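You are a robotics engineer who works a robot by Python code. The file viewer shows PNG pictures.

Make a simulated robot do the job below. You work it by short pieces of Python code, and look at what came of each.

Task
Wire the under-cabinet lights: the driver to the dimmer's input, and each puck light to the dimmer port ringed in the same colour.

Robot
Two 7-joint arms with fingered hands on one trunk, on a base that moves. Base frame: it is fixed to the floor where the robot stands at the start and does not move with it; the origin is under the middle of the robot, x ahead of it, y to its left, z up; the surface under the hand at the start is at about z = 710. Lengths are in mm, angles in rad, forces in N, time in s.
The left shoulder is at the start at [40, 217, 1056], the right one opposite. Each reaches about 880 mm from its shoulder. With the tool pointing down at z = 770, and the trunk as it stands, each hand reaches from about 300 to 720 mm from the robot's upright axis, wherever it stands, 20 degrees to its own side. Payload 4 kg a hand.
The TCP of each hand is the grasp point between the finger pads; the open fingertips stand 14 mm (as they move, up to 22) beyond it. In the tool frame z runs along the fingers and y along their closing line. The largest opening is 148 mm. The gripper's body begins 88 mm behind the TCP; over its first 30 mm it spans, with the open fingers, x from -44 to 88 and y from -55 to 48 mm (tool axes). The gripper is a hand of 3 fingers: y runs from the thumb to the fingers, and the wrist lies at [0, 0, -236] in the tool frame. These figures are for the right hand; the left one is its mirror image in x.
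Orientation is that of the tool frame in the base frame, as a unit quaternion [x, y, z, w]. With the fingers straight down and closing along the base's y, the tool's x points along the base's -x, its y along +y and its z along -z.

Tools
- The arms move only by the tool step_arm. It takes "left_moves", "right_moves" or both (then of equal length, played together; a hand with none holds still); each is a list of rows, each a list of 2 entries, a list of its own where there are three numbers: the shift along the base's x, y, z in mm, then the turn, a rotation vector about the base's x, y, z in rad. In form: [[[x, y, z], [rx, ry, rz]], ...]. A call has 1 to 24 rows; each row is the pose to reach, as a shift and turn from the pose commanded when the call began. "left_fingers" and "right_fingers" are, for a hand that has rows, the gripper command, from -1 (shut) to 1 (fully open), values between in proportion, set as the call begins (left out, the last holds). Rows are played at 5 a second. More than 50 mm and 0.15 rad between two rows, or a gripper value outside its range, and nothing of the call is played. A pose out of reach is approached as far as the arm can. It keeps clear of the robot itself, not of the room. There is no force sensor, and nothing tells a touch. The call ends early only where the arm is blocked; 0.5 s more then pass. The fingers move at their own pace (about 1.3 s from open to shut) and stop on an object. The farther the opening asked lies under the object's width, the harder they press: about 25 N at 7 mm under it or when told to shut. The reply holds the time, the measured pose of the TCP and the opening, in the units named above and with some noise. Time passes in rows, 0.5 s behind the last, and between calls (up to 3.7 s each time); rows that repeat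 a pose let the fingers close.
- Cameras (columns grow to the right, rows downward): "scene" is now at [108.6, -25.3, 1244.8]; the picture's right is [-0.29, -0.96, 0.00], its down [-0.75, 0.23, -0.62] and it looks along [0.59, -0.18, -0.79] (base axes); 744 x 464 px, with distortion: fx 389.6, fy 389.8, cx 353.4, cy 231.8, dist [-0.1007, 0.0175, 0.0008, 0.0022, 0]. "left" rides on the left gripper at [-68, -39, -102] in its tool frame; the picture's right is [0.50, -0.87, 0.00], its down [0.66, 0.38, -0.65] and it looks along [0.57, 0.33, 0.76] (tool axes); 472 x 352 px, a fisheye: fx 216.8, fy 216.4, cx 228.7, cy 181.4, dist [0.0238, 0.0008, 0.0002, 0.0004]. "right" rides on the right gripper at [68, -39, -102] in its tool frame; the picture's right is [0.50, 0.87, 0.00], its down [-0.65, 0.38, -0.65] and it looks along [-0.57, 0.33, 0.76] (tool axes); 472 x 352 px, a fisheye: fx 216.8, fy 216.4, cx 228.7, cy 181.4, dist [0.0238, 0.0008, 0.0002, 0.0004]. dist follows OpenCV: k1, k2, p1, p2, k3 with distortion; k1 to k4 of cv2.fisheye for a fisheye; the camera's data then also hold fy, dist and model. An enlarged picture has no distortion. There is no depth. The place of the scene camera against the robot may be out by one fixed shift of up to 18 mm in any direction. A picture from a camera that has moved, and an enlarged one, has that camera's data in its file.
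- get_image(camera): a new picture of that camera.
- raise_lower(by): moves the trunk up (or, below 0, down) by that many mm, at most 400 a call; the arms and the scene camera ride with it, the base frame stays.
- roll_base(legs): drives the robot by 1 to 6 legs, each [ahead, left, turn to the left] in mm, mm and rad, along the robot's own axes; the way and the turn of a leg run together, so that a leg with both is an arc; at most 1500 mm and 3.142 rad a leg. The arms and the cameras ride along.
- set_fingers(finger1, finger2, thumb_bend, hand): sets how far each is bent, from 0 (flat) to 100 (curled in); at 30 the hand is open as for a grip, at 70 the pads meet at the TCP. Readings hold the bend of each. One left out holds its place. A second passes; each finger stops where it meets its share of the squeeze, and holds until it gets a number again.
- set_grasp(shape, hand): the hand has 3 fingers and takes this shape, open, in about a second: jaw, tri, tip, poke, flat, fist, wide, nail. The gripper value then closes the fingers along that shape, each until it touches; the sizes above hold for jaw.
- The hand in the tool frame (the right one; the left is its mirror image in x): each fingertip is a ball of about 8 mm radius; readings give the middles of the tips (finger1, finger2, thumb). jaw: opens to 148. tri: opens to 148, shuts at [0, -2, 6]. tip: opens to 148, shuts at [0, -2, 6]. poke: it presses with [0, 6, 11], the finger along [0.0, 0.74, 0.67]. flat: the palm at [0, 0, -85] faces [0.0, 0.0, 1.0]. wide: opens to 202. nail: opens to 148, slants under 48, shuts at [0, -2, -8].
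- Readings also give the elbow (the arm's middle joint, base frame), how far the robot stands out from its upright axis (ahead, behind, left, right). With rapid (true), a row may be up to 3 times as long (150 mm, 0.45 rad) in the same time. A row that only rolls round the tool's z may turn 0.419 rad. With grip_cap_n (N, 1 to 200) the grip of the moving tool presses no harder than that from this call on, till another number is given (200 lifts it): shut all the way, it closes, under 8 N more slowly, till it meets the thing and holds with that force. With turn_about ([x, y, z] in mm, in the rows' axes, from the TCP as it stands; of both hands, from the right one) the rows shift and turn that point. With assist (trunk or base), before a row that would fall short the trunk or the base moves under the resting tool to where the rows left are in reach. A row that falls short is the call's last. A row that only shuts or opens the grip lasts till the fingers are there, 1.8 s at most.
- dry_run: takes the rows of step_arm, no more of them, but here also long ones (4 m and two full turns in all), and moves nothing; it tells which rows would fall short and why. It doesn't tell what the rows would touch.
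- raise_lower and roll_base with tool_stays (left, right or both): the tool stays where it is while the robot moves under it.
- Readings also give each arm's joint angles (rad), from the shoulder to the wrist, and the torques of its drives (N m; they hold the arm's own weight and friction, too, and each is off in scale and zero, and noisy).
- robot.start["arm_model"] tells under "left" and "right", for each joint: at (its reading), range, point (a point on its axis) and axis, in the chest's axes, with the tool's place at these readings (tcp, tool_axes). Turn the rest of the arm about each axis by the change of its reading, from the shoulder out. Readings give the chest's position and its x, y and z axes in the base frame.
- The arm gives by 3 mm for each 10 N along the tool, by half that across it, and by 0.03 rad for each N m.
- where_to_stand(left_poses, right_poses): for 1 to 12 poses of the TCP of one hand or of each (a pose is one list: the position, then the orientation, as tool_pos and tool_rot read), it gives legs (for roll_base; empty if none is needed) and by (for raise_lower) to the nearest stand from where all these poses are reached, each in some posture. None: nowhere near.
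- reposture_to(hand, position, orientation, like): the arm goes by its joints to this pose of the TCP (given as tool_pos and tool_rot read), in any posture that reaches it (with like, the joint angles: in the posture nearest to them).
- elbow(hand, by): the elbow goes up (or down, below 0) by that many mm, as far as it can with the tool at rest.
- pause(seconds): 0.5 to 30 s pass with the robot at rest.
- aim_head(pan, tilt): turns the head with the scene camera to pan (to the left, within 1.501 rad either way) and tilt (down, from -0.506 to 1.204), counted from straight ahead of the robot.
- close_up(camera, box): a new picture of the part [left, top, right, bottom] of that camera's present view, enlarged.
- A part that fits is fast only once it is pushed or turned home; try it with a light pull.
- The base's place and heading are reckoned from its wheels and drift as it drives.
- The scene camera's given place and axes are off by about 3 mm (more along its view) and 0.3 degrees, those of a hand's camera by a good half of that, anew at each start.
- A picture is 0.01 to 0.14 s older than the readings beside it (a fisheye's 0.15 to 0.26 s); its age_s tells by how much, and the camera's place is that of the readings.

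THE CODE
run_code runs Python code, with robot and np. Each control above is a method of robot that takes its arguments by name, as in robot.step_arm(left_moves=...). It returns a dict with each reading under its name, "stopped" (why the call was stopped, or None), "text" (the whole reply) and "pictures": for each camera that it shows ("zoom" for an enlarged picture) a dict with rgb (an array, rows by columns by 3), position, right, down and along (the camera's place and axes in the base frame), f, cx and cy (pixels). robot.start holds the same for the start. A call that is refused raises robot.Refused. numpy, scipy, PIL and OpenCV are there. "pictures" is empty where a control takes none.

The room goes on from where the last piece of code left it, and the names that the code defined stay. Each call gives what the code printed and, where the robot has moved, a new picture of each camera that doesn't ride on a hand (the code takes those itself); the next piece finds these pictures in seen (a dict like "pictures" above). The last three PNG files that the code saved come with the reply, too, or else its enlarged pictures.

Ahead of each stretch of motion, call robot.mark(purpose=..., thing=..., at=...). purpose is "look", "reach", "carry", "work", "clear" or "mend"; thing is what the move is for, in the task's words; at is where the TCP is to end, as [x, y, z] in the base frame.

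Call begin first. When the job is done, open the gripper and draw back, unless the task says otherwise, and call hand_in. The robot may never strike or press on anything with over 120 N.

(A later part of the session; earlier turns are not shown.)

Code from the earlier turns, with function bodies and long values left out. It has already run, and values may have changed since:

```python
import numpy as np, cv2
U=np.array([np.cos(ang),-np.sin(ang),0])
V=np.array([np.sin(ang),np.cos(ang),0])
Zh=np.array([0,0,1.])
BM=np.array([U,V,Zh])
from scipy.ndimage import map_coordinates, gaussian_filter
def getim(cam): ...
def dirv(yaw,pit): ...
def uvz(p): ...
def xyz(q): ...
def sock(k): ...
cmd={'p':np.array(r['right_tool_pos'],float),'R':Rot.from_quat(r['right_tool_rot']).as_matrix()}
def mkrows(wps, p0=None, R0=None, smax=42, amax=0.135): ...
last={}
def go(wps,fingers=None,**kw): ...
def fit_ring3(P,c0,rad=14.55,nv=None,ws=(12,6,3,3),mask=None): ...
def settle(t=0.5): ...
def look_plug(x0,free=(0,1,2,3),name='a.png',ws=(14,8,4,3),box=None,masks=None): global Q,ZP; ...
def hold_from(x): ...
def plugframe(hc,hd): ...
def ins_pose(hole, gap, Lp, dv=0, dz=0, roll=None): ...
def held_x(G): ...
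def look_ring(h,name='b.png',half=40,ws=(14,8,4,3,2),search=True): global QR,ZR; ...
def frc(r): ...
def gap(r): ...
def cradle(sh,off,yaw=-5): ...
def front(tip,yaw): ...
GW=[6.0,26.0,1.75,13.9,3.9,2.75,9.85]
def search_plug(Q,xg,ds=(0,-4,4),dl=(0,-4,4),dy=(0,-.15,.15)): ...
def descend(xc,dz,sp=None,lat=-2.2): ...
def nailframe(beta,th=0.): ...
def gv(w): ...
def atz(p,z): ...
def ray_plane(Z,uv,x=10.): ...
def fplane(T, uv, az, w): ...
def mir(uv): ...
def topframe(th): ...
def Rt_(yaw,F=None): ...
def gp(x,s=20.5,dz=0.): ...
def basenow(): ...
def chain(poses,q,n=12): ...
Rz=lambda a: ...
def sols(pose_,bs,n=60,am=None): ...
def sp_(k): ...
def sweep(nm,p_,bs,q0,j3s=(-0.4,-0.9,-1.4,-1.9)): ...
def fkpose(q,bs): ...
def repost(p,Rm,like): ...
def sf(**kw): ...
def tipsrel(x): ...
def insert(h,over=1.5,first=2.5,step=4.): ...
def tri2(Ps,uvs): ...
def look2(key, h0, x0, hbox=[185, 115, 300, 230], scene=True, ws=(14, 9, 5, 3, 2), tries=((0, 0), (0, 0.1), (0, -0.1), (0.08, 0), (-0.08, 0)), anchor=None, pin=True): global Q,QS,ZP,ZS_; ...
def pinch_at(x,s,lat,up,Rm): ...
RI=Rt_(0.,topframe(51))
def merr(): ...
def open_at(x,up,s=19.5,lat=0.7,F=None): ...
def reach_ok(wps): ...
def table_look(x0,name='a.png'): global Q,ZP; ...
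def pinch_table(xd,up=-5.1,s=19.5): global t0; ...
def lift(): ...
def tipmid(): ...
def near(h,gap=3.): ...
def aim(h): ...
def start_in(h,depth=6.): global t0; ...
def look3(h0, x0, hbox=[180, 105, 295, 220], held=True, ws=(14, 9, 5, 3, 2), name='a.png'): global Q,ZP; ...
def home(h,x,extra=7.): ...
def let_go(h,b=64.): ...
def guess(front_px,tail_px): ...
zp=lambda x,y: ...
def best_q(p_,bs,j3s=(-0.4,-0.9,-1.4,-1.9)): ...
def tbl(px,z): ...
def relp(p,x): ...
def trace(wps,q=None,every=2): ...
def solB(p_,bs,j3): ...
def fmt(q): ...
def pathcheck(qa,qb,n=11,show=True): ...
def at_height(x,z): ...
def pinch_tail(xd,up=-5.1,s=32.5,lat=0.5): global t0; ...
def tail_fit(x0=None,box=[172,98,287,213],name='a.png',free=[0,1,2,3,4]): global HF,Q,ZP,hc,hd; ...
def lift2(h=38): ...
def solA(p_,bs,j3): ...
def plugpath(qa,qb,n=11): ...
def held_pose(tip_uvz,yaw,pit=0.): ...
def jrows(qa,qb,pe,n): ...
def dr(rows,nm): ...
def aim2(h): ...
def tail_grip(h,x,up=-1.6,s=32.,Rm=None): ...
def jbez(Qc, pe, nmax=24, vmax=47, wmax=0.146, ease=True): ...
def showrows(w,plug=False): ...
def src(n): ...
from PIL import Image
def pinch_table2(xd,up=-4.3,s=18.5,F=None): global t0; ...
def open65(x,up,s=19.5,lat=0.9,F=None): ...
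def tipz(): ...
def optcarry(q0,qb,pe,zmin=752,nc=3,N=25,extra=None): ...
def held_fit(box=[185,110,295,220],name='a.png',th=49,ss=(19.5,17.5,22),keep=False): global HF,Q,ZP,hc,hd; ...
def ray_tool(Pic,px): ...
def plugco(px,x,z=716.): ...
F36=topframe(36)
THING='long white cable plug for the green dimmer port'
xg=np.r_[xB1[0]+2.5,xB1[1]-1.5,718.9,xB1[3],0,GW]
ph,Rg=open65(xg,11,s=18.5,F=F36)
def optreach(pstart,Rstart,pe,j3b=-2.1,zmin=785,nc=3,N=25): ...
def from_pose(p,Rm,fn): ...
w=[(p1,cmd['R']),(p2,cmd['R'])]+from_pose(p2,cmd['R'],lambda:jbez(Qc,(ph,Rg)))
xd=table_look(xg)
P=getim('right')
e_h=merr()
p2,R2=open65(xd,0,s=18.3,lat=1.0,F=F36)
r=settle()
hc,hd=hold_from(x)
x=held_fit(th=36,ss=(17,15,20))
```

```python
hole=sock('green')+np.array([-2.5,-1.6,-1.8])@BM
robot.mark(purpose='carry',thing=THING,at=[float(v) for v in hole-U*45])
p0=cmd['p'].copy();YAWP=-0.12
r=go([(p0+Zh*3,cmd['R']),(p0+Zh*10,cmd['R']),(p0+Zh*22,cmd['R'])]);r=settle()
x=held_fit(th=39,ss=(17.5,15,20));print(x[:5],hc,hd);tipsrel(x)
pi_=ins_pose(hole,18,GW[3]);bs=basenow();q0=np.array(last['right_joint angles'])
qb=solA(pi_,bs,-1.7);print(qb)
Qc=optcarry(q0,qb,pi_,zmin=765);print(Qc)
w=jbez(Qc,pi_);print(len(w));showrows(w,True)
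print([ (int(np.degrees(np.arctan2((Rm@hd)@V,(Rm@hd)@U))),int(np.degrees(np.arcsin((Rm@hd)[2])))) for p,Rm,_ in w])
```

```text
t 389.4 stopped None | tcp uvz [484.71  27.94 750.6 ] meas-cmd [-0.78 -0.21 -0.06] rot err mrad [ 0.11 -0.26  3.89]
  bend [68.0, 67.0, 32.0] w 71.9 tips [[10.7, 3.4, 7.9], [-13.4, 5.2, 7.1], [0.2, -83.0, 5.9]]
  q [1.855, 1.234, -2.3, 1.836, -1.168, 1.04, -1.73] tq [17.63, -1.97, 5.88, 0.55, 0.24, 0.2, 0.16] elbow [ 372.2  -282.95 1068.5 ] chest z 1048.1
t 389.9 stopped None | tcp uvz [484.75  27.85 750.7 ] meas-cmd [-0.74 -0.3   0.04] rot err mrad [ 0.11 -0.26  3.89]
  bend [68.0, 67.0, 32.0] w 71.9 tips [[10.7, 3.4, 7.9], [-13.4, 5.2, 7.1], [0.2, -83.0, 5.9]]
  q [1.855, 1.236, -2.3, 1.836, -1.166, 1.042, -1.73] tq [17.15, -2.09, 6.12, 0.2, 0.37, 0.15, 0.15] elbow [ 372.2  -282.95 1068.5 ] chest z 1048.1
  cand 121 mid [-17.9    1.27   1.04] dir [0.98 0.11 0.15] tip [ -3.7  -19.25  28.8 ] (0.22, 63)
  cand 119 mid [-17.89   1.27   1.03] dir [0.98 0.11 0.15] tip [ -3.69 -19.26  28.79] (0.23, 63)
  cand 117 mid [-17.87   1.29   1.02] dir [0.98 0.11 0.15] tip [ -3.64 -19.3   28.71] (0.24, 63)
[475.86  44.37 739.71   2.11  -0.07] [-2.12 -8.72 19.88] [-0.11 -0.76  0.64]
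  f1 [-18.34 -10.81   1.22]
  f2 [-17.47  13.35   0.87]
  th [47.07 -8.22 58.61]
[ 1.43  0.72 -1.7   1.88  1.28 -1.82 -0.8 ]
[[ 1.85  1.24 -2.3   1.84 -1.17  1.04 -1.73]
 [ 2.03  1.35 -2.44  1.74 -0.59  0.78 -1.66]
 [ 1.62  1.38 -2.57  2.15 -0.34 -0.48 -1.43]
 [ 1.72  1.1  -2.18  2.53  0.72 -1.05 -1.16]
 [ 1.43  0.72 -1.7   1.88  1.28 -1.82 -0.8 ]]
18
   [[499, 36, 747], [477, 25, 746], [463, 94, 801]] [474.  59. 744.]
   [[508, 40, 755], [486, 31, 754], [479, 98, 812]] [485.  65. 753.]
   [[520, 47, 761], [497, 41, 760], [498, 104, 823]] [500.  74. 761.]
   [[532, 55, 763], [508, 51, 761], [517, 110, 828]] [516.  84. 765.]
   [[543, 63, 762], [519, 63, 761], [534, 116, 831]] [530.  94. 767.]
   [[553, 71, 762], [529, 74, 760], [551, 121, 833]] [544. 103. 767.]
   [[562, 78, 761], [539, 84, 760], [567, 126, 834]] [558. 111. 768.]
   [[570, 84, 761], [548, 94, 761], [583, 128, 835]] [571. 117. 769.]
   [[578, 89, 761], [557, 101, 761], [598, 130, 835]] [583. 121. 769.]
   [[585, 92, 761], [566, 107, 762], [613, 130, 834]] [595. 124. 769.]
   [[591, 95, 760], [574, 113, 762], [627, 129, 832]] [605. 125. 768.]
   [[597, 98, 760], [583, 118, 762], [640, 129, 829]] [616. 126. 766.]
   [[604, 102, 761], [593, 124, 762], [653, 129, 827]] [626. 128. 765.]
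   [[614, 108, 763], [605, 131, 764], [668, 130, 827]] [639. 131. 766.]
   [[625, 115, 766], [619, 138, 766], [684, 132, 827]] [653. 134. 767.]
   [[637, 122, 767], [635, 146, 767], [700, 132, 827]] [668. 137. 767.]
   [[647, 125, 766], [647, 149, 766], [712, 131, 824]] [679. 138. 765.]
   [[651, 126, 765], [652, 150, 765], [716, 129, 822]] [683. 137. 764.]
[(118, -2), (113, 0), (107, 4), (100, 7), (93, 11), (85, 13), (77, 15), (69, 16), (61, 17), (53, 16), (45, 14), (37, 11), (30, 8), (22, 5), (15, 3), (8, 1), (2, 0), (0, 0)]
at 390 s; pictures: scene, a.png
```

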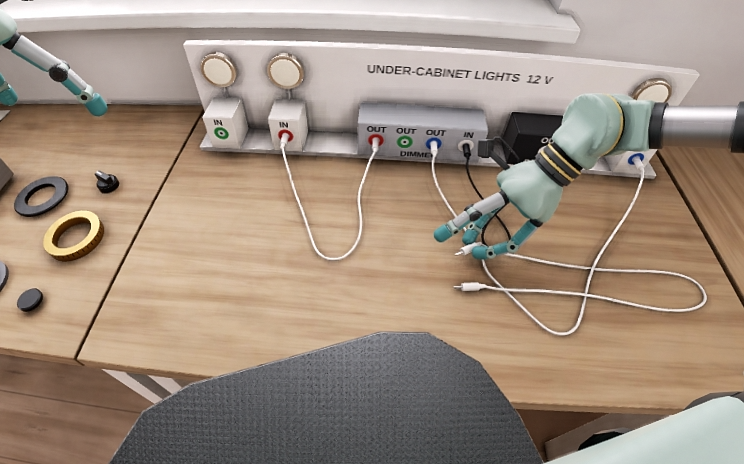

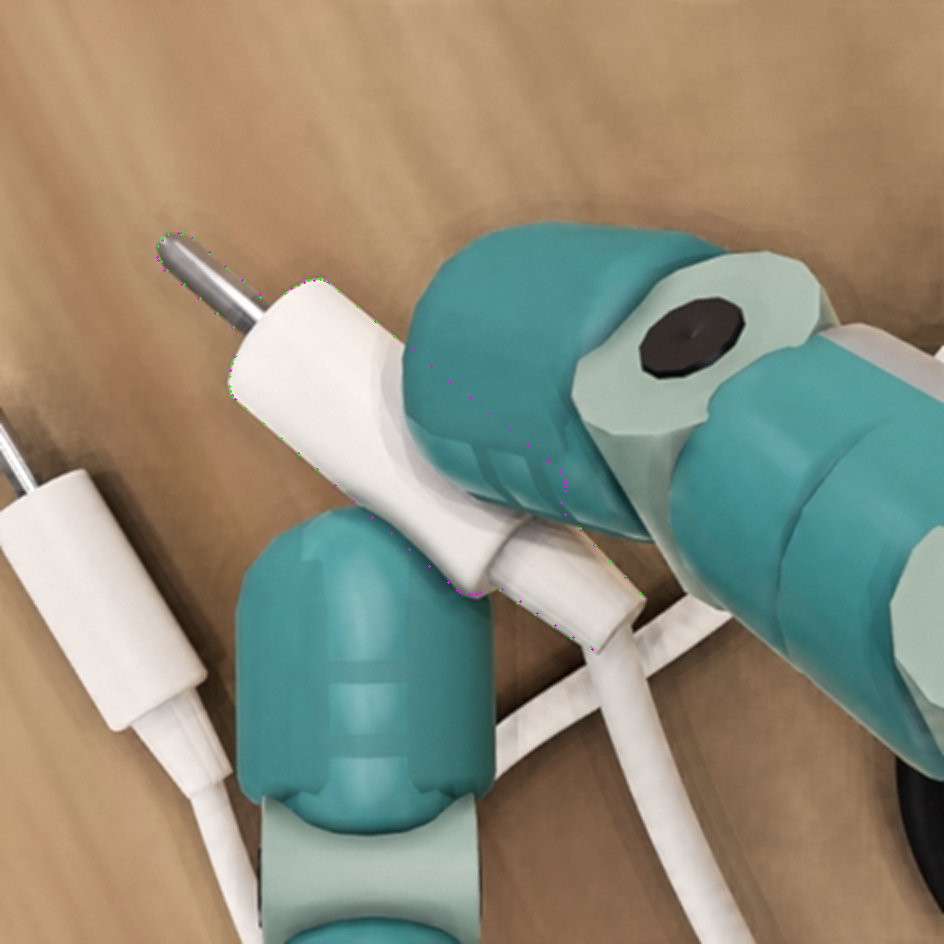

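```python
t=robot.dry_run(right_moves=mkrows(w,amax=.149))['text'].split('\n')[0];print(t);assert 'every row' in t
robot.mark(purpose='carry',thing=THING,at=[float(v) for v in pi_[0]])
hprev=np.r_[hc,hd]
r=go(w,amax=.149);r=settle()
x=held_fit(th=40,ss=(18,16,20));print(x[:5],hc,hd)
h=look_ring(hole)
```

```text
every row is in reach
t 394.8 stopped None | tcp uvz [650.17 137.7  773.6 ] meas-cmd [0.69 0.69 0.27] rot err mrad [-3.8  -4.71  4.73]
  bend [68.0, 67.0, 32.0] w 71.9 tips [[10.7, 3.4, 7.9], [-12.4, 4.7, 6.5], [0.2, -83.0, 5.9]]
  q [1.752, 0.63, -2.171, 1.904, 1.26, -1.524, -0.674] tq [25.1, 0.01, 5.56, -1.24, -0.44, -0.36, 0.09] elbow [ 472.49  -88.98 1091.9 ] chest z 1051.8
t 395.3 stopped None | tcp uvz [650.97 137.05 773.6 ] meas-cmd [1.49 0.04 0.27] rot err mrad [-3.8  -4.71  4.73]
  bend [68.0, 67.0, 32.0] w 71.9 tips [[10.7, 3.4, 7.9], [-12.4, 4.7, 6.5], [0.2, -83.0, 5.9]]
  q [1.751, 0.632, -2.171, 1.901, 1.257, -1.518, -0.679] tq [25.51, -0.14, 5.61, -1.32, -0.43, -0.36, 0.12] elbow [ 473.68  -90.33 1089.1 ] chest z 1051.8
  cand 111 mid [-18.35   0.92   2.13] dir [0.98 0.13 0.14] tip [ -4.28 -18.7   29.92] (0.17, 52)
  cand 95 mid [-18.84   1.07   1.75] dir [0.98 0.17 0.07] tip [ -5.25 -17.61  31.44] (0.28, 55)
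  cand 92 mid [-19.04   1.04   1.73] dir [0.98 0.17 0.05] tip [ -5.54 -17.28  31.94] (0.3, 55)
[669.47 137.15 762.8    0.02  -0.02] [-2.41 -8.33 20.86] [-0.13 -0.75  0.65]
ring [701.18 137.04 764.59] change [0.18 0.14 0.79] (0.23, 68)
at 395 s; pictures: scene, a.png, b.png
```

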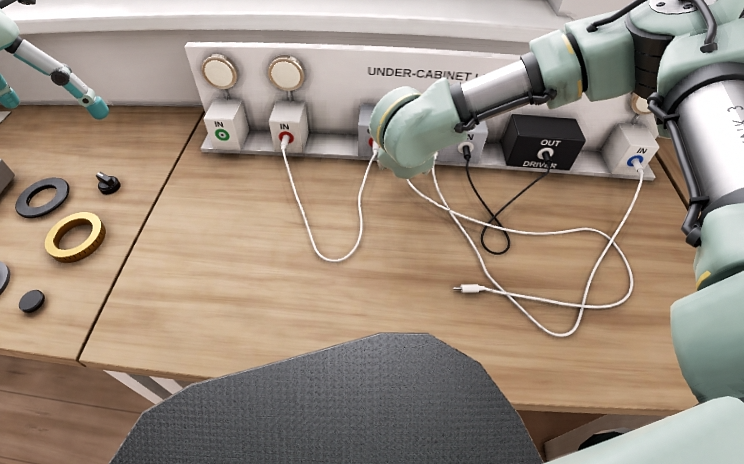

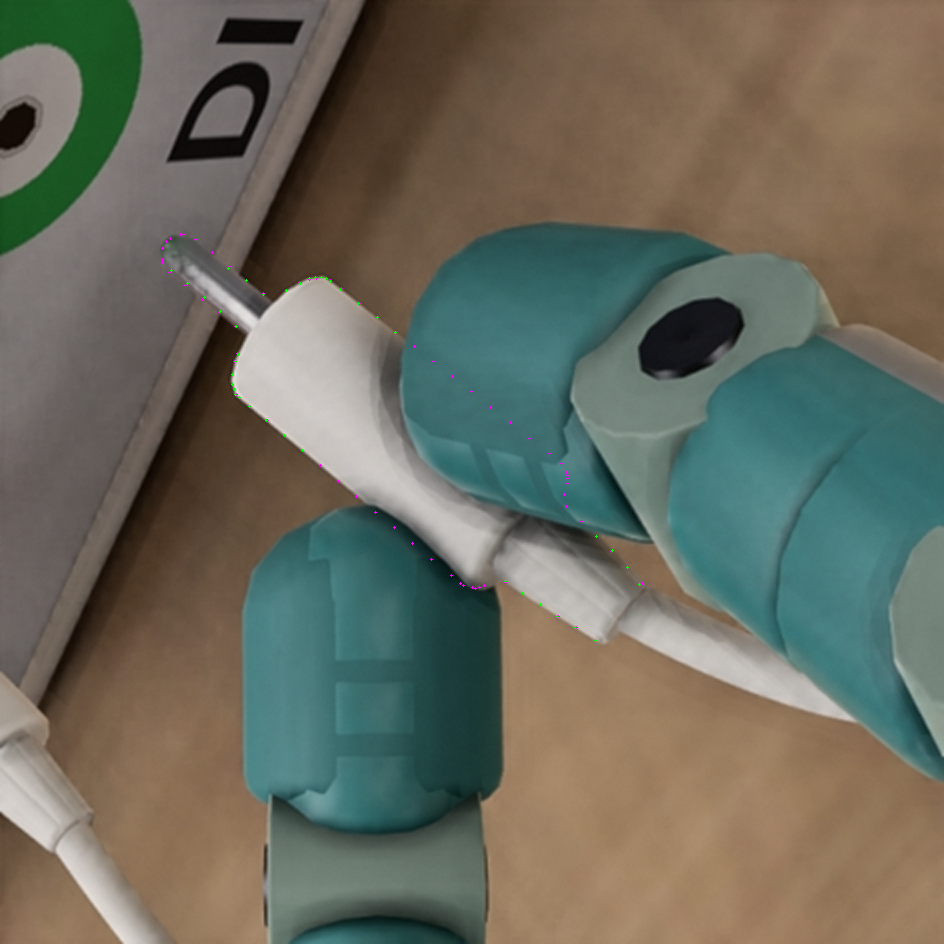

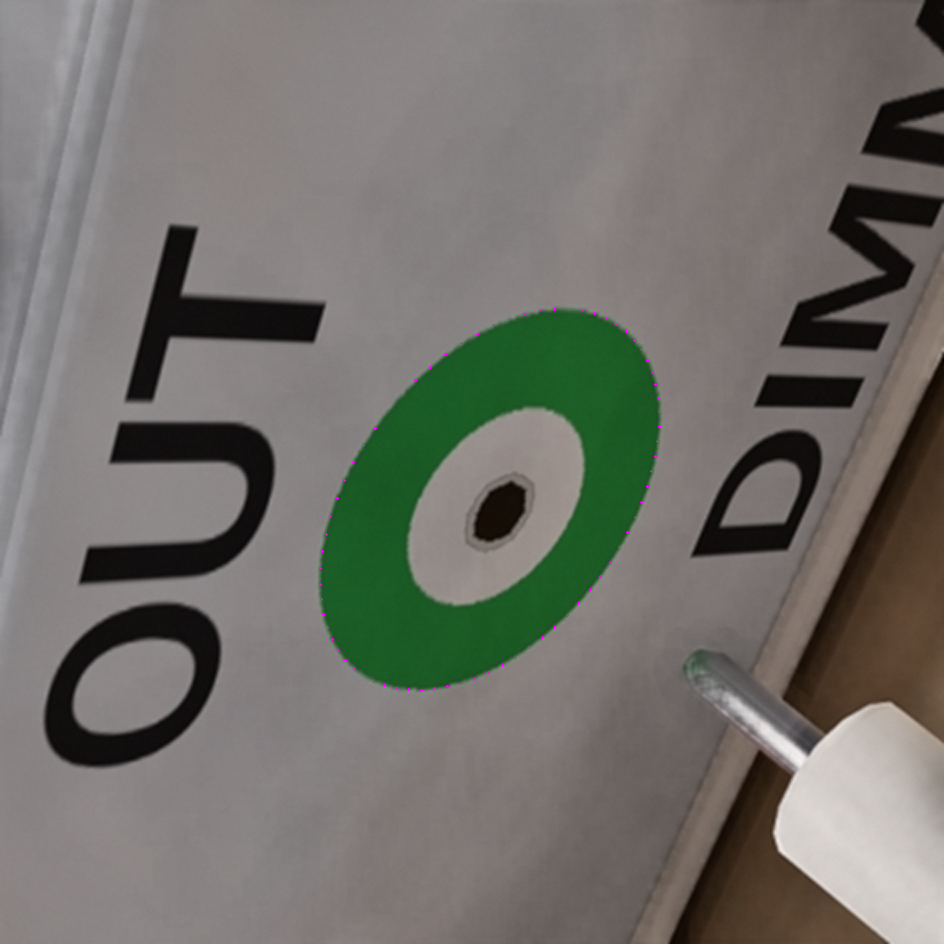

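```python
held_fit.__defaults__=([185,110,295,220],'a.png',40,(18,16,20),False);YAWP=-0.13
hs=[]
for i in range(2):
    x=held_fit();hs.append(np.r_[hc,hd])
hs=np.mean(hs+[np.r_[-2.41,-8.33,20.86,-0.128,-0.747,0.652]],0);hc=hs[:3];hd=hs[3:]/np.linalg.norm(hs[3:]);HF=plugframe(hc,hd);print(hc,hd,hc+hd*13.9)
hc0,hd0=hc.copy(),hd.copy()
h,x=near(h)
```

```text
cand 113 mid [-18.42   0.88   2.18] dir [0.98 0.14 0.13] tip [ -4.37 -18.62  30.09] (0.17, 53)
  cand 106 mid [-18.95   0.98   1.88] dir [0.98 0.17 0.07] tip [ -5.31 -17.57  31.62] (0.22, 55)
  cand 102 mid [-19.01   1.14   1.6 ] dir [0.98 0.18 0.05] tip [ -5.53 -17.29  31.88] (0.23, 54)
  cand 113 mid [-18.41   0.9    2.16] dir [0.98 0.14 0.13] tip [ -4.36 -18.62  30.07] (0.17, 53)
  cand 102 mid [-18.82   1.07   1.77] dir [0.98 0.17 0.07] tip [ -5.21 -17.65  31.38] (0.24, 55)
  cand 87 mid [-19.05   1.18   1.52] dir [0.98 0.18 0.04] tip [ -5.65 -17.14  32.04] (0.31, 53)
[-2.45 -8.31 20.94] [-0.13 -0.74  0.65] [ -4.3  -18.65  30.03]
t 396.0 stopped None | tcp uvz [663.51 137.76 775.2 ] meas-cmd [-0.57  0.47  0.37] rot err mrad [2.35 2.73 0.88]
  bend [68.0, 67.0, 32.0] w 71.9 tips [[10.7, 3.4, 7.9], [-12.4, 4.7, 6.5], [0.2, -83.0, 5.9]]
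  q [1.744, 0.62, -2.166, 1.852, 1.258, -1.51, -0.691] tq [25.47, -1.42, 5.88, -1.08, -0.44, -0.34, 0.11] elbow [ 475.41  -85.76 1091.  ] chest z 1051.8
t 396.5 stopped None | tcp uvz [663.69 137.83 775.3 ] meas-cmd [-0.38  0.55  0.47] rot err mrad [2.35 2.73 0.88]
  bend [68.0, 67.0, 32.0] w 71.9 tips [[10.7, 3.4, 7.9], [-12.4, 4.7, 6.5], [0.2, -83.0, 5.9]]
  q [1.744, 0.62, -2.166, 1.852, 1.257, -1.51, -0.691] tq [26.22, -0.45, 5.46, -0.9, -0.38, -0.53, 0.16] elbow [ 475.41  -85.76 1091.  ] chest z 1051.8
  cand 132 mid [-18.05   1.02   1.97] dir [0.98 0.13 0.15] tip [ -3.96 -18.92  29.3 ] (0.11, 54)
  cand 132 mid [-18.17   0.93   2.12] dir [0.98 0.13 0.15] tip [ -4.07 -18.85  29.54] (0.11, 54)
  cand 129 mid [-18.17   0.94   2.1 ] dir [0.98 0.13 0.14] tip [ -4.1  -18.82  29.56] (0.12, 54)
ring [ 0.72 -0.02  0.61] 0.06 25
TIP-HOLE [-4.04 -0.29  0.11] yaw,pitch [-0.25  0.95]
at 397 s; pictures: scene, a.png
```

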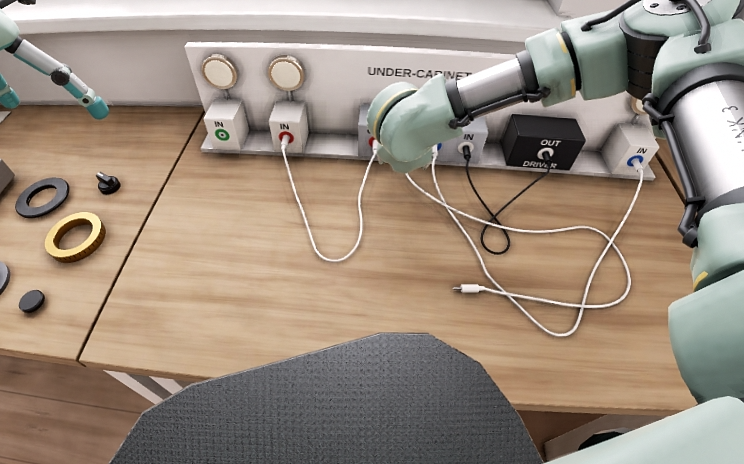

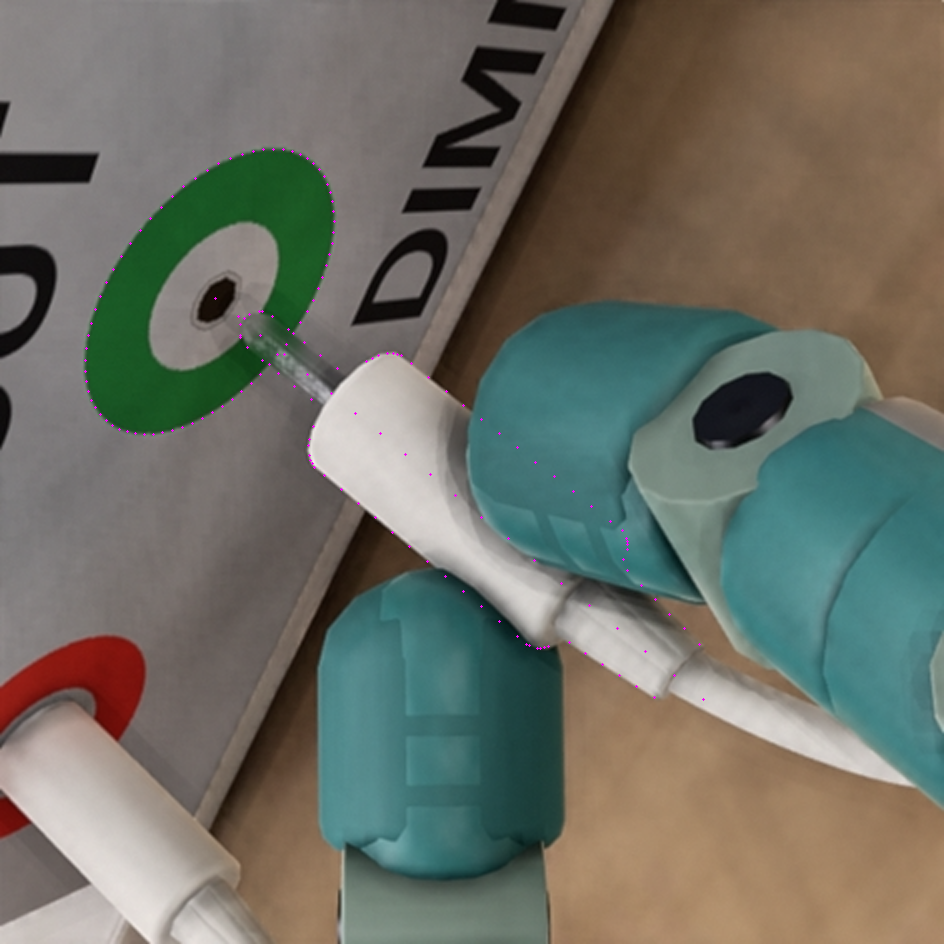

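```python
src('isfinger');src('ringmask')
def isfinger(Q,p):
    im=Q['rgb'];x_,y_=int(round(p[0])),int(round(p[1]))
    if not(0<=x_<im.shape[1] and 0<=y_<im.shape[0]): return True
    a=im[max(y_-4,0):y_+5,max(x_-4,0):x_+5].astype(float).reshape(-1,3)
    return bool(np.any((a[:,1]>1.3*a[:,0]+5)&(a[:,2]>0.85*a[:,1])&(a[:,2]>1.3*a[:,0]+5)))
import inspect
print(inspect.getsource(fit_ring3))
```

```text
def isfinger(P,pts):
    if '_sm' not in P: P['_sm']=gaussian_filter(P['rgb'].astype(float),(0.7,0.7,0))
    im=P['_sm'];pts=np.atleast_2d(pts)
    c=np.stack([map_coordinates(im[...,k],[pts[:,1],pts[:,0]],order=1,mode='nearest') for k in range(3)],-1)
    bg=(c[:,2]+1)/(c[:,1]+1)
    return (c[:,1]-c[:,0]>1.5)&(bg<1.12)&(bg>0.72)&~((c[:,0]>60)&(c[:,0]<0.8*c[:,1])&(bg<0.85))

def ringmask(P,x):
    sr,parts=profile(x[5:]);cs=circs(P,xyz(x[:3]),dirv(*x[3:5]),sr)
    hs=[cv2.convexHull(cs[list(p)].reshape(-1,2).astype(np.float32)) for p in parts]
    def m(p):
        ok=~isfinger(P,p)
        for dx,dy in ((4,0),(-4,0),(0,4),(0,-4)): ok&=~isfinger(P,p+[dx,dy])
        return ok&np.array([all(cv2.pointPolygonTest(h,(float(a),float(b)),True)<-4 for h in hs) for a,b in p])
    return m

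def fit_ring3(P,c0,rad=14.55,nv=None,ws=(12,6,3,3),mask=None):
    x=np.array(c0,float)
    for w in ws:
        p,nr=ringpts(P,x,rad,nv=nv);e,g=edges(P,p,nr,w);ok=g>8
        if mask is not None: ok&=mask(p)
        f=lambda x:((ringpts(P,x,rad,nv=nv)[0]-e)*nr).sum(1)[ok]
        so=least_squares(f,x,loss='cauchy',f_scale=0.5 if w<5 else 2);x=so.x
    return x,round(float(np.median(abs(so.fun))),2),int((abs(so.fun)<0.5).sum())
at 397 s; pictures: none, as the robot has not moved
```

```python
def isfinger(P,pts):
    if '_sm' not in P: P['_sm']=gaussian_filter(P['rgb'].astype(float),(0.7,0.7,0))
    im=P['_sm'];pts=np.atleast_2d(pts)
    c=np.stack([map_coordinates(im[...,k],[pts[:,1],pts[:,0]],order=1,mode='nearest') for k in range(3)],-1)
    bg=(c[:,2]+1)/(c[:,1]+1);gr=c[:,1]-c[:,0];gb=c[:,1]-c[:,2]
    return (gr>1.5)&(bg<1.12)&(bg>0.72)&~(gb>0.6*gr)
h,x=aim(h)
e=(xyz(x[:3])+dirv(*x[3:5])*GW[3]-h)@BM.T
assert abs(e[1])<1 and abs(e[2])<1
start_in(h,depth=6.5)
h,x=look3(h,held_x(GW))
```

```text
cand 140 mid [-18.22   0.88   2.22] dir [0.98 0.13 0.15] tip [ -4.1  -18.84  29.63] (0.13, 60)
  cand 140 mid [-18.23   0.88   2.22] dir [0.98 0.13 0.15] tip [ -4.1  -18.84  29.63] (0.13, 60)
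  cand 136 mid [-18.1    0.99   2.04] dir [0.98 0.13 0.15] tip [ -4.   -18.88  29.42] (0.15, 61)
ring [ 0.08  0.03 -0.07] 0.14 68
TIP-HOLE [-3.95 -0.19 -0.12] yaw,pitch [-0.3   0.86]
t 397.9 stopped None | tcp uvz [674.8  137.54 775.6 ] meas-cmd [0.12 0.26 0.14] rot err mrad [-2.23 -2.19 -5.05]
  bend [68.0, 67.0, 32.0] w 72.1 tips [[10.7, 3.4, 7.9], [-11.8, 7.4, 6.8], [0.2, -83.0, 5.9]]
  q [1.742, 0.618, -2.155, 1.805, 1.269, -1.475, -0.75] tq [27.52, -0.26, 6.22, -2.16, -0.72, -0.66, 0.18] elbow [ 472.81  -84.11 1090.1 ] chest z 1051.8
t 398.4 stopped None | tcp uvz [675.07 137.65 775.6 ] meas-cmd [0.4  0.37 0.14] rot err mrad [ 0.41 -1.86 -4.11]
  bend [68.0, 67.0, 32.0] w 72.1 tips [[10.7, 3.4, 7.9], [-11.8, 7.4, 6.8], [0.2, -83.0, 5.9]]
  q [1.742, 0.618, -2.155, 1.805, 1.271, -1.475, -0.75] tq [27.97, -0.4, 6.22, -2.12, -0.76, -0.72, 0.21] elbow [ 474.5   -84.84 1089.2 ] chest z 1051.8
F [1.56 0.3  1.15]
ring [0.36 0.25 0.04] 0.09 60
  cand 145 FRONT-HOLE [-9.56 -0.22 -0.84] yaw,pitch [0.77 4.34] mid [-17.17   0.9    3.35] (0.1, 58)
  cand 145 FRONT-HOLE [-9.56 -0.22 -0.84] yaw,pitch [0.77 4.34] mid [-17.17   0.9    3.35] (0.1, 58)
  cand 145 FRONT-HOLE [-9.56 -0.22 -0.84] yaw,pitch [0.77 4.34] mid [-17.17   0.9    3.35] (0.1, 58)
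at 398 s; pictures: scene, a.png
```

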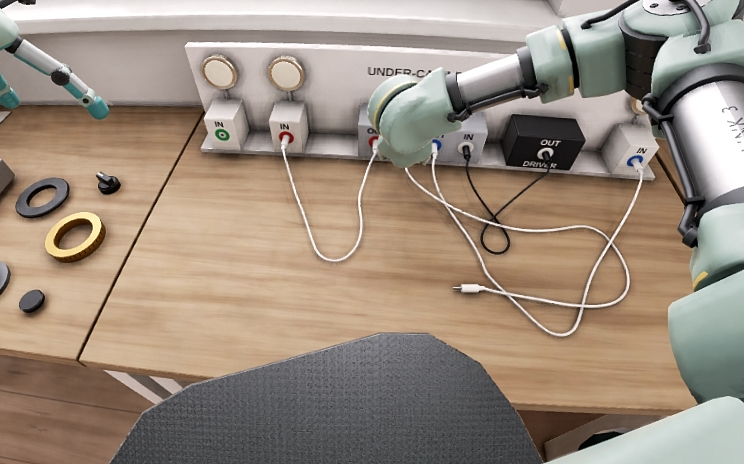

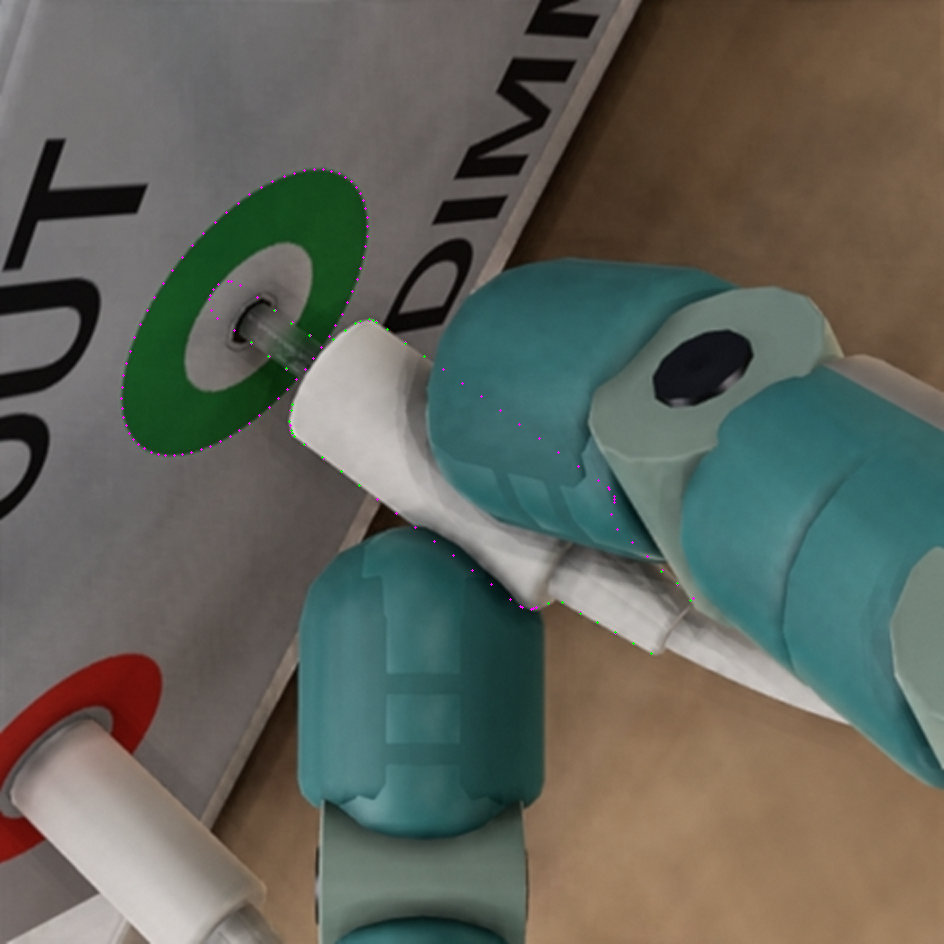

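```python
robot.mark(purpose='work',thing=THING,at=[float(v) for v in h-U*32])
e0=merr();r=sf(finger1=63.5,finger2=63.5);sh=e0-merr()
h1_,x1=look3(h+sh,np.r_[uvz(xyz(x[:3])+sh),x[3:]],hbox=[172,100,292,220],held=False,name='b.png')
g=(h1_-xyz(x1[:3]))@U;assert g<11.5 and abs(x1[3])<.15 and abs(x1[4])<.2
pr_=pinch_at(x1,31.,1.1,-1.2,RI)+merr()*0.5;print('move',(pr_-cmd['p'])@BM.T)
r=go([(pr_,RI,8)],amax=0.07)
r=sf(finger1=72,finger2=72)
h,x=look3(h1_,x1,hbox=[168,98,283,213])
```

```text
t 399.4 stopped None | tcp uvz [674.39 138.56 775.5 ] meas-cmd [-0.29  1.28  0.04] rot err mrad [-1.17 -3.89 -3.51]
  bend [63.0, 63.0, 32.0] w 79.2 tips [[18.3, 10.3, 6.2], [-18.9, 9.7, 5.4], [0.2, -83.0, 5.9]]
  q [1.74, 0.618, -2.155, 1.803, 1.267, -1.475, -0.75] tq [26.07, -0.51, 6.15, -1.09, -0.39, -0.43, 0.15] elbow [ 474.5   -84.84 1089.2 ] chest z 1051.8
ring [-2.41  0.76  0.06] 0.12 65
  cand 146 FRONT-HOLE [-10.12  -0.62  -0.49] yaw,pitch [2.65 2.89] mid [-19.51   2.44   0.72] (0.26, 82)
  cand 144 FRONT-HOLE [-10.12  -0.63  -0.49] yaw,pitch [2.66 2.86] mid [-19.5    2.45   0.7 ] (0.27, 82)
  cand 141 FRONT-HOLE [-10.12  -0.63  -0.49] yaw,pitch [2.65 2.87] mid [-19.5    2.45   0.7 ] (0.28, 82)
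move [-18.43  -0.44  -5.89]
t 400.8 stopped None | tcp uvz [656.69 135.68 769.5 ] meas-cmd [ 0.45 -1.17 -0.07] rot err mrad [-2.73  0.32 -0.53]
  bend [63.0, 63.0, 32.0] w 79.1 tips [[18.3, 10.3, 6.2], [-18.9, 9.7, 5.4], [0.2, -83.0, 5.9]]
  q [1.667, 0.672, -2.175, 1.979, 0.972, -1.602, -0.599] tq [24.77, 0.17, 5.89, -0.03, -0.48, -0.64, 0.23] elbow [ 470.29 -103.65 1068.9 ] chest z 1051.4
t 402.0 stopped None | tcp uvz [655.91 136.55 768.1 ] meas-cmd [-0.33 -0.3  -1.47] rot err mrad [-2.43  2.3   1.45]
  bend [70.0, 70.0, 32.0] w 70.0 tips [[7.6, 2.4, 5.4], [-7.2, 2.9, 4.7], [0.2, -83.0, 5.9]]
  q [1.665, 0.672, -2.175, 1.983, 0.974, -1.602, -0.599] tq [26.24, -0.73, 5.86, -0.83, -0.71, -0.83, 0.2] elbow [ 468.71 -103.74 1062.3 ] chest z 1051.4
ring [ 1.92  0.23 -0.19] 0.11 60
  cand 146 FRONT-HOLE [-9.86 -0.59  0.02] yaw,pitch [2.93 0.12] mid [-34.15   1.6   -0.76] (0.11, 60)
  cand 146 FRONT-HOLE [-9.86 -0.59  0.02] yaw,pitch [2.92 0.12] mid [-34.15   1.6   -0.75] (0.11, 60)
  cand 146 FRONT-HOLE [-9.86 -0.59  0.02] yaw,pitch [2.92 0.12] mid [-34.15   1.6   -0.75] (0.11, 60)
at 402 s; pictures: scene, b.png, a.png
```

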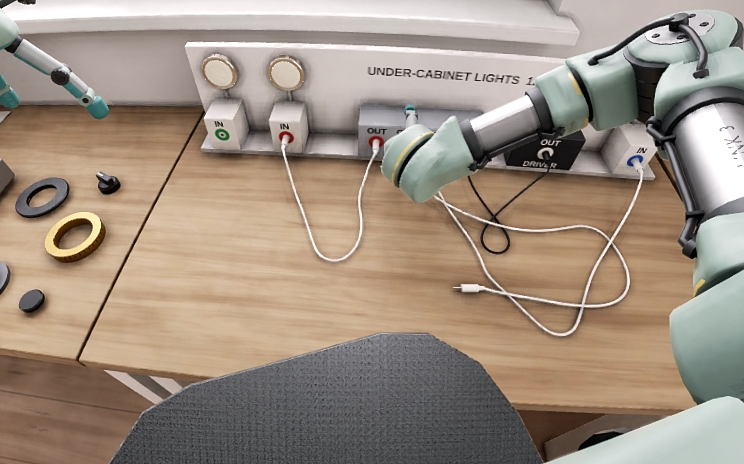

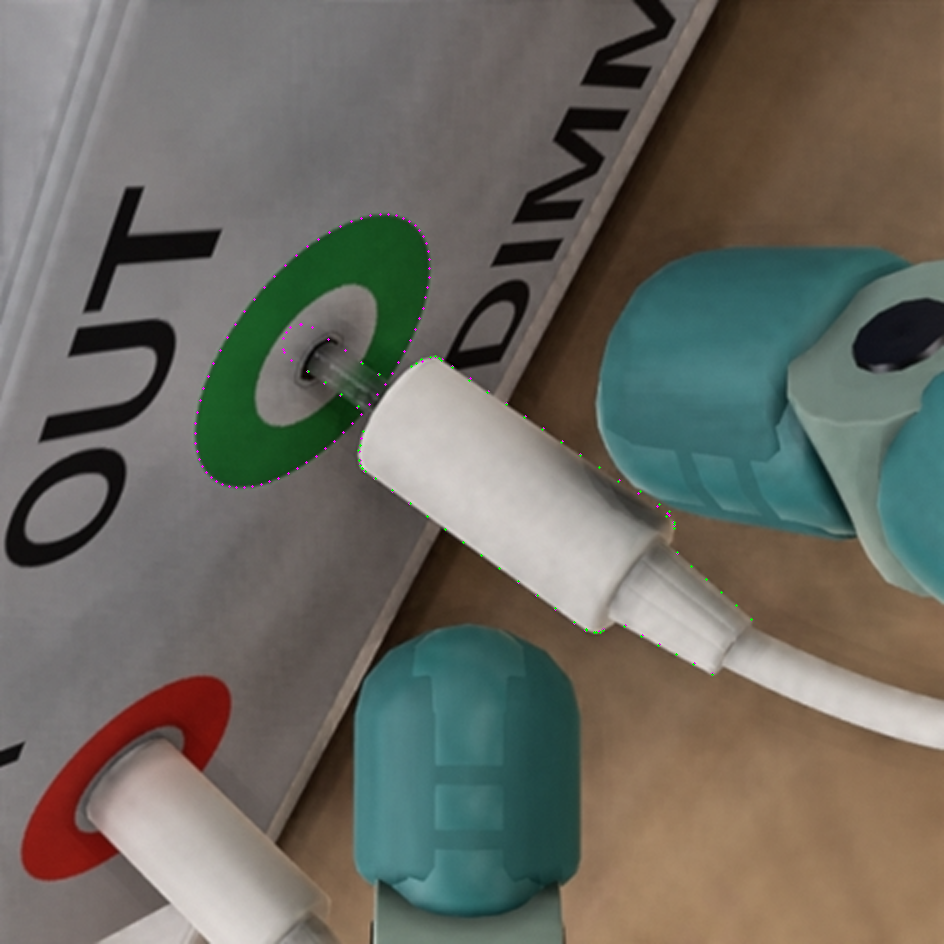

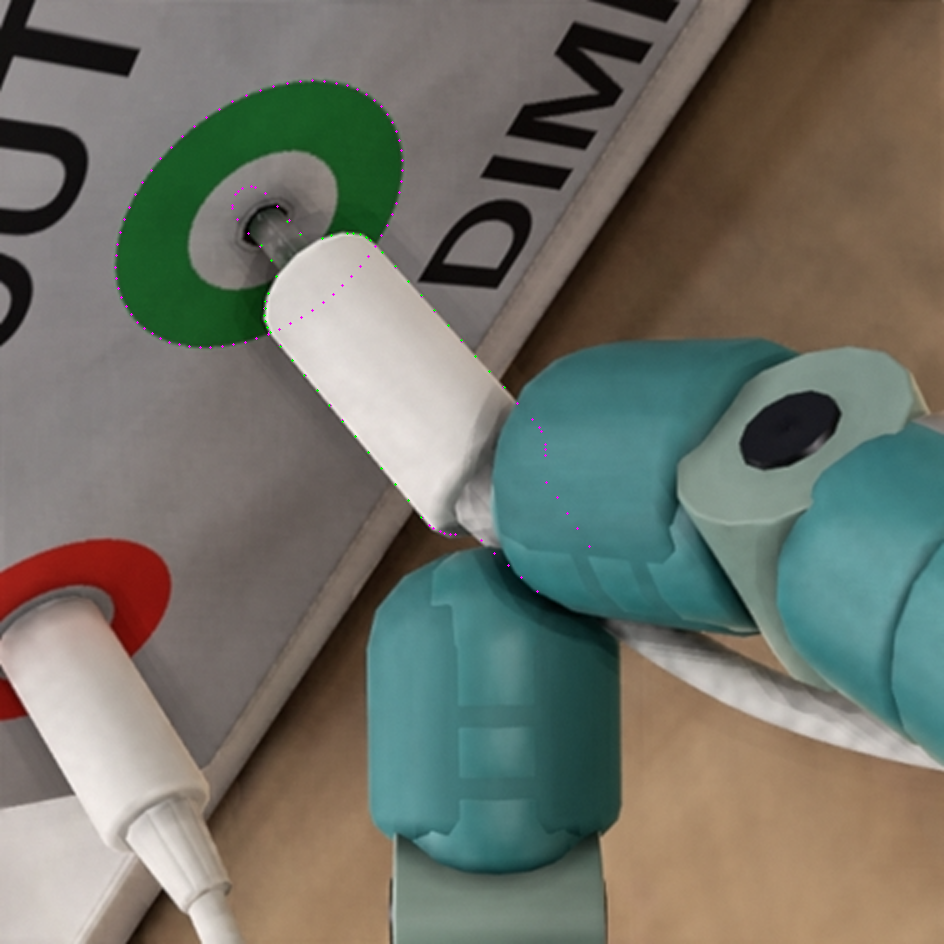

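```python
x[4]-=0.01
h,x=home(h,x,extra=10.)
```

```text
push [19.86  2.49 -0.04]
t 403.9 stopped None | tcp uvz [664.1 139.5 767.7] meas-cmd [-12.     0.17  -1.83] rot err mrad [-2.73 17.65  6.16]
  bend [70.0, 70.0, 32.0] w 72.1 tips [[9.2, 4.1, 5.9], [-6.7, 3.5, 3.5], [0.2, -83.0, 5.9]]
  q [1.665, 0.665, -2.168, 1.927, 0.977, -1.539, -0.658] tq [33.15, 2.18, 6.7, -8.14, -2.39, -2.97, 0.09] elbow [ 473.22 -102.37 1068.3 ] chest z 1052.3
t 404.4 stopped None | tcp uvz [664.28 139.58 768.  ] meas-cmd [-11.82   0.25  -1.53] rot err mrad [-0.22 21.35  6.12]
  bend [69.0, 70.0, 32.0] w 72.2 tips [[9.2, 4.1, 5.9], [-6.7, 3.5, 3.5], [0.2, -83.0, 5.9]]
  q [1.667, 0.665, -2.166, 1.927, 0.979, -1.536, -0.661] tq [33.87, 2.38, 6.71, -8.19, -2.41, -3.13, 0.18] elbow [ 473.22 -102.37 1068.3 ] chest z 1052.3
F [14.79 -4.14  4.24]
ring [ 2.24  0.15 -0.37] 0.87 5
  cand 129 FRONT-HOLE [-0.84 -0.88 -0.25] yaw,pitch [-1.23  6.29] mid [-29.03   0.8    2.3 ] (0.12, 54)
  cand 129 FRONT-HOLE [-0.84 -0.88 -0.25] yaw,pitch [-1.23  6.29] mid [-29.03   0.8    2.3 ] (0.12, 54)
  cand 129 FRONT-HOLE [-0.84 -0.88 -0.25] yaw,pitch [-1.23  6.29] mid [-29.03   0.79   2.3 ] (0.12, 54)
at 404 s; pictures: scene, a.png
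```

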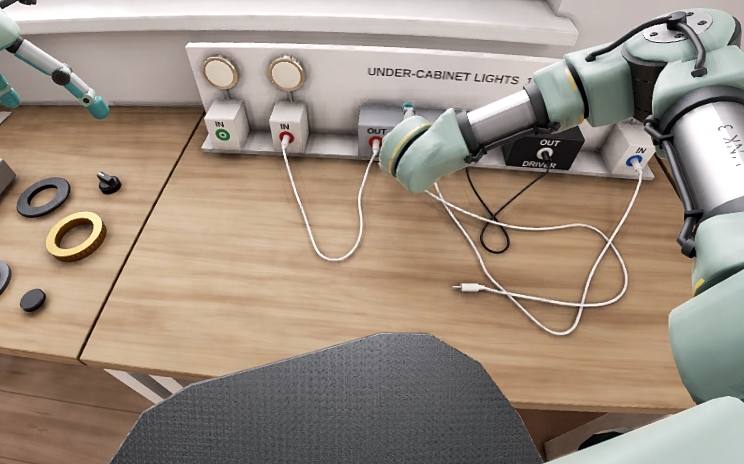

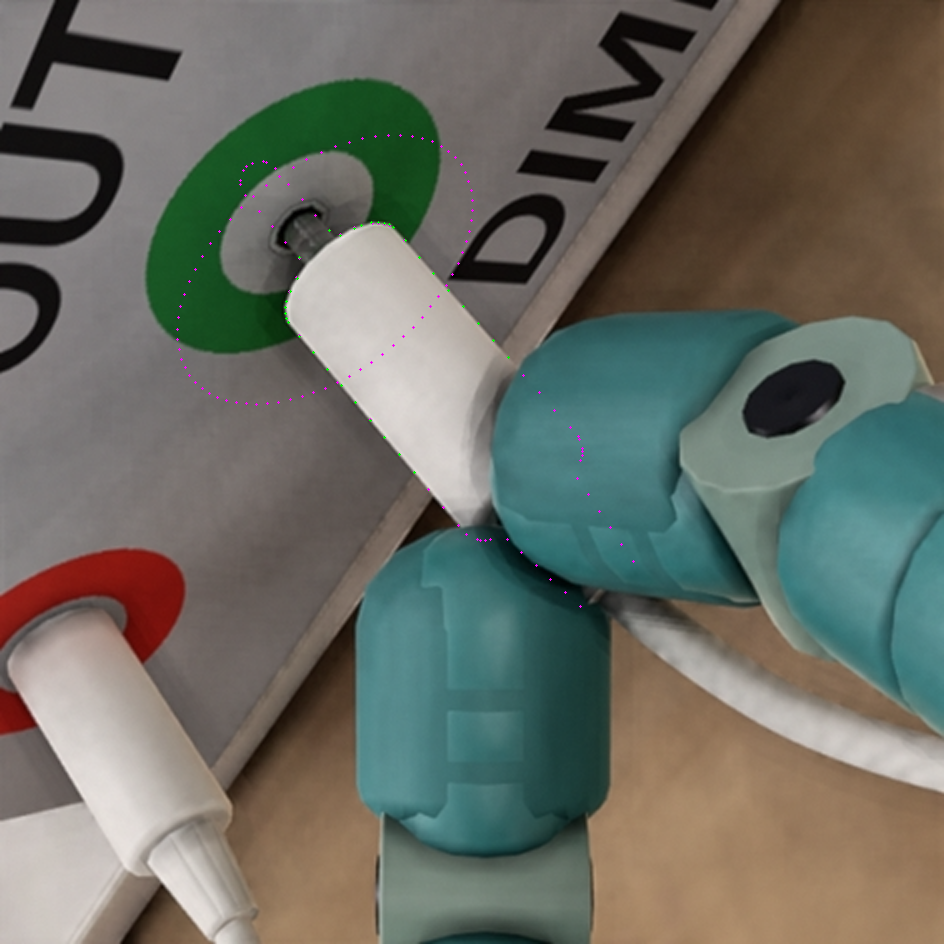

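```python
hg=h1_+U*13+Zh*1
h,x=look3(hg,np.r_[uvz(hg-U*8),0,0.08,GW],hbox=[168,98,283,213])
print(uvz(h),merr()@BM.T);tipsrel(x)
P=getim('right');Image.fromarray(P['rgb']).resize((1416,1056),Image.LANCZOS).save('b.png')
```

```text
ring [-0.78 -0.64 -1.12] 0.47 31
  cand 140 FRONT-HOLE [-6.43  0.16 -0.69] yaw,pitch [-1.03  5.95] mid [-29.01   0.89   2.13] (0.1, 56)
  cand 140 FRONT-HOLE [-6.43  0.16 -0.69] yaw,pitch [-1.03  5.95] mid [-29.01   0.89   2.13] (0.1, 56)
  cand 140 FRONT-HOLE [-6.43  0.16 -0.69] yaw,pitch [-1.03  5.95] mid [-29.01   0.89   2.13] (0.1, 56)
[712.85 136.51 765.2 ] [-11.82   0.25  -1.53]
  f1 [-28.23  -7.05   1.06]
  f2 [-29.79   8.82   3.21]
  th [33.14  2.94 62.71]
at 404 s; pictures: a.png, b.png
```

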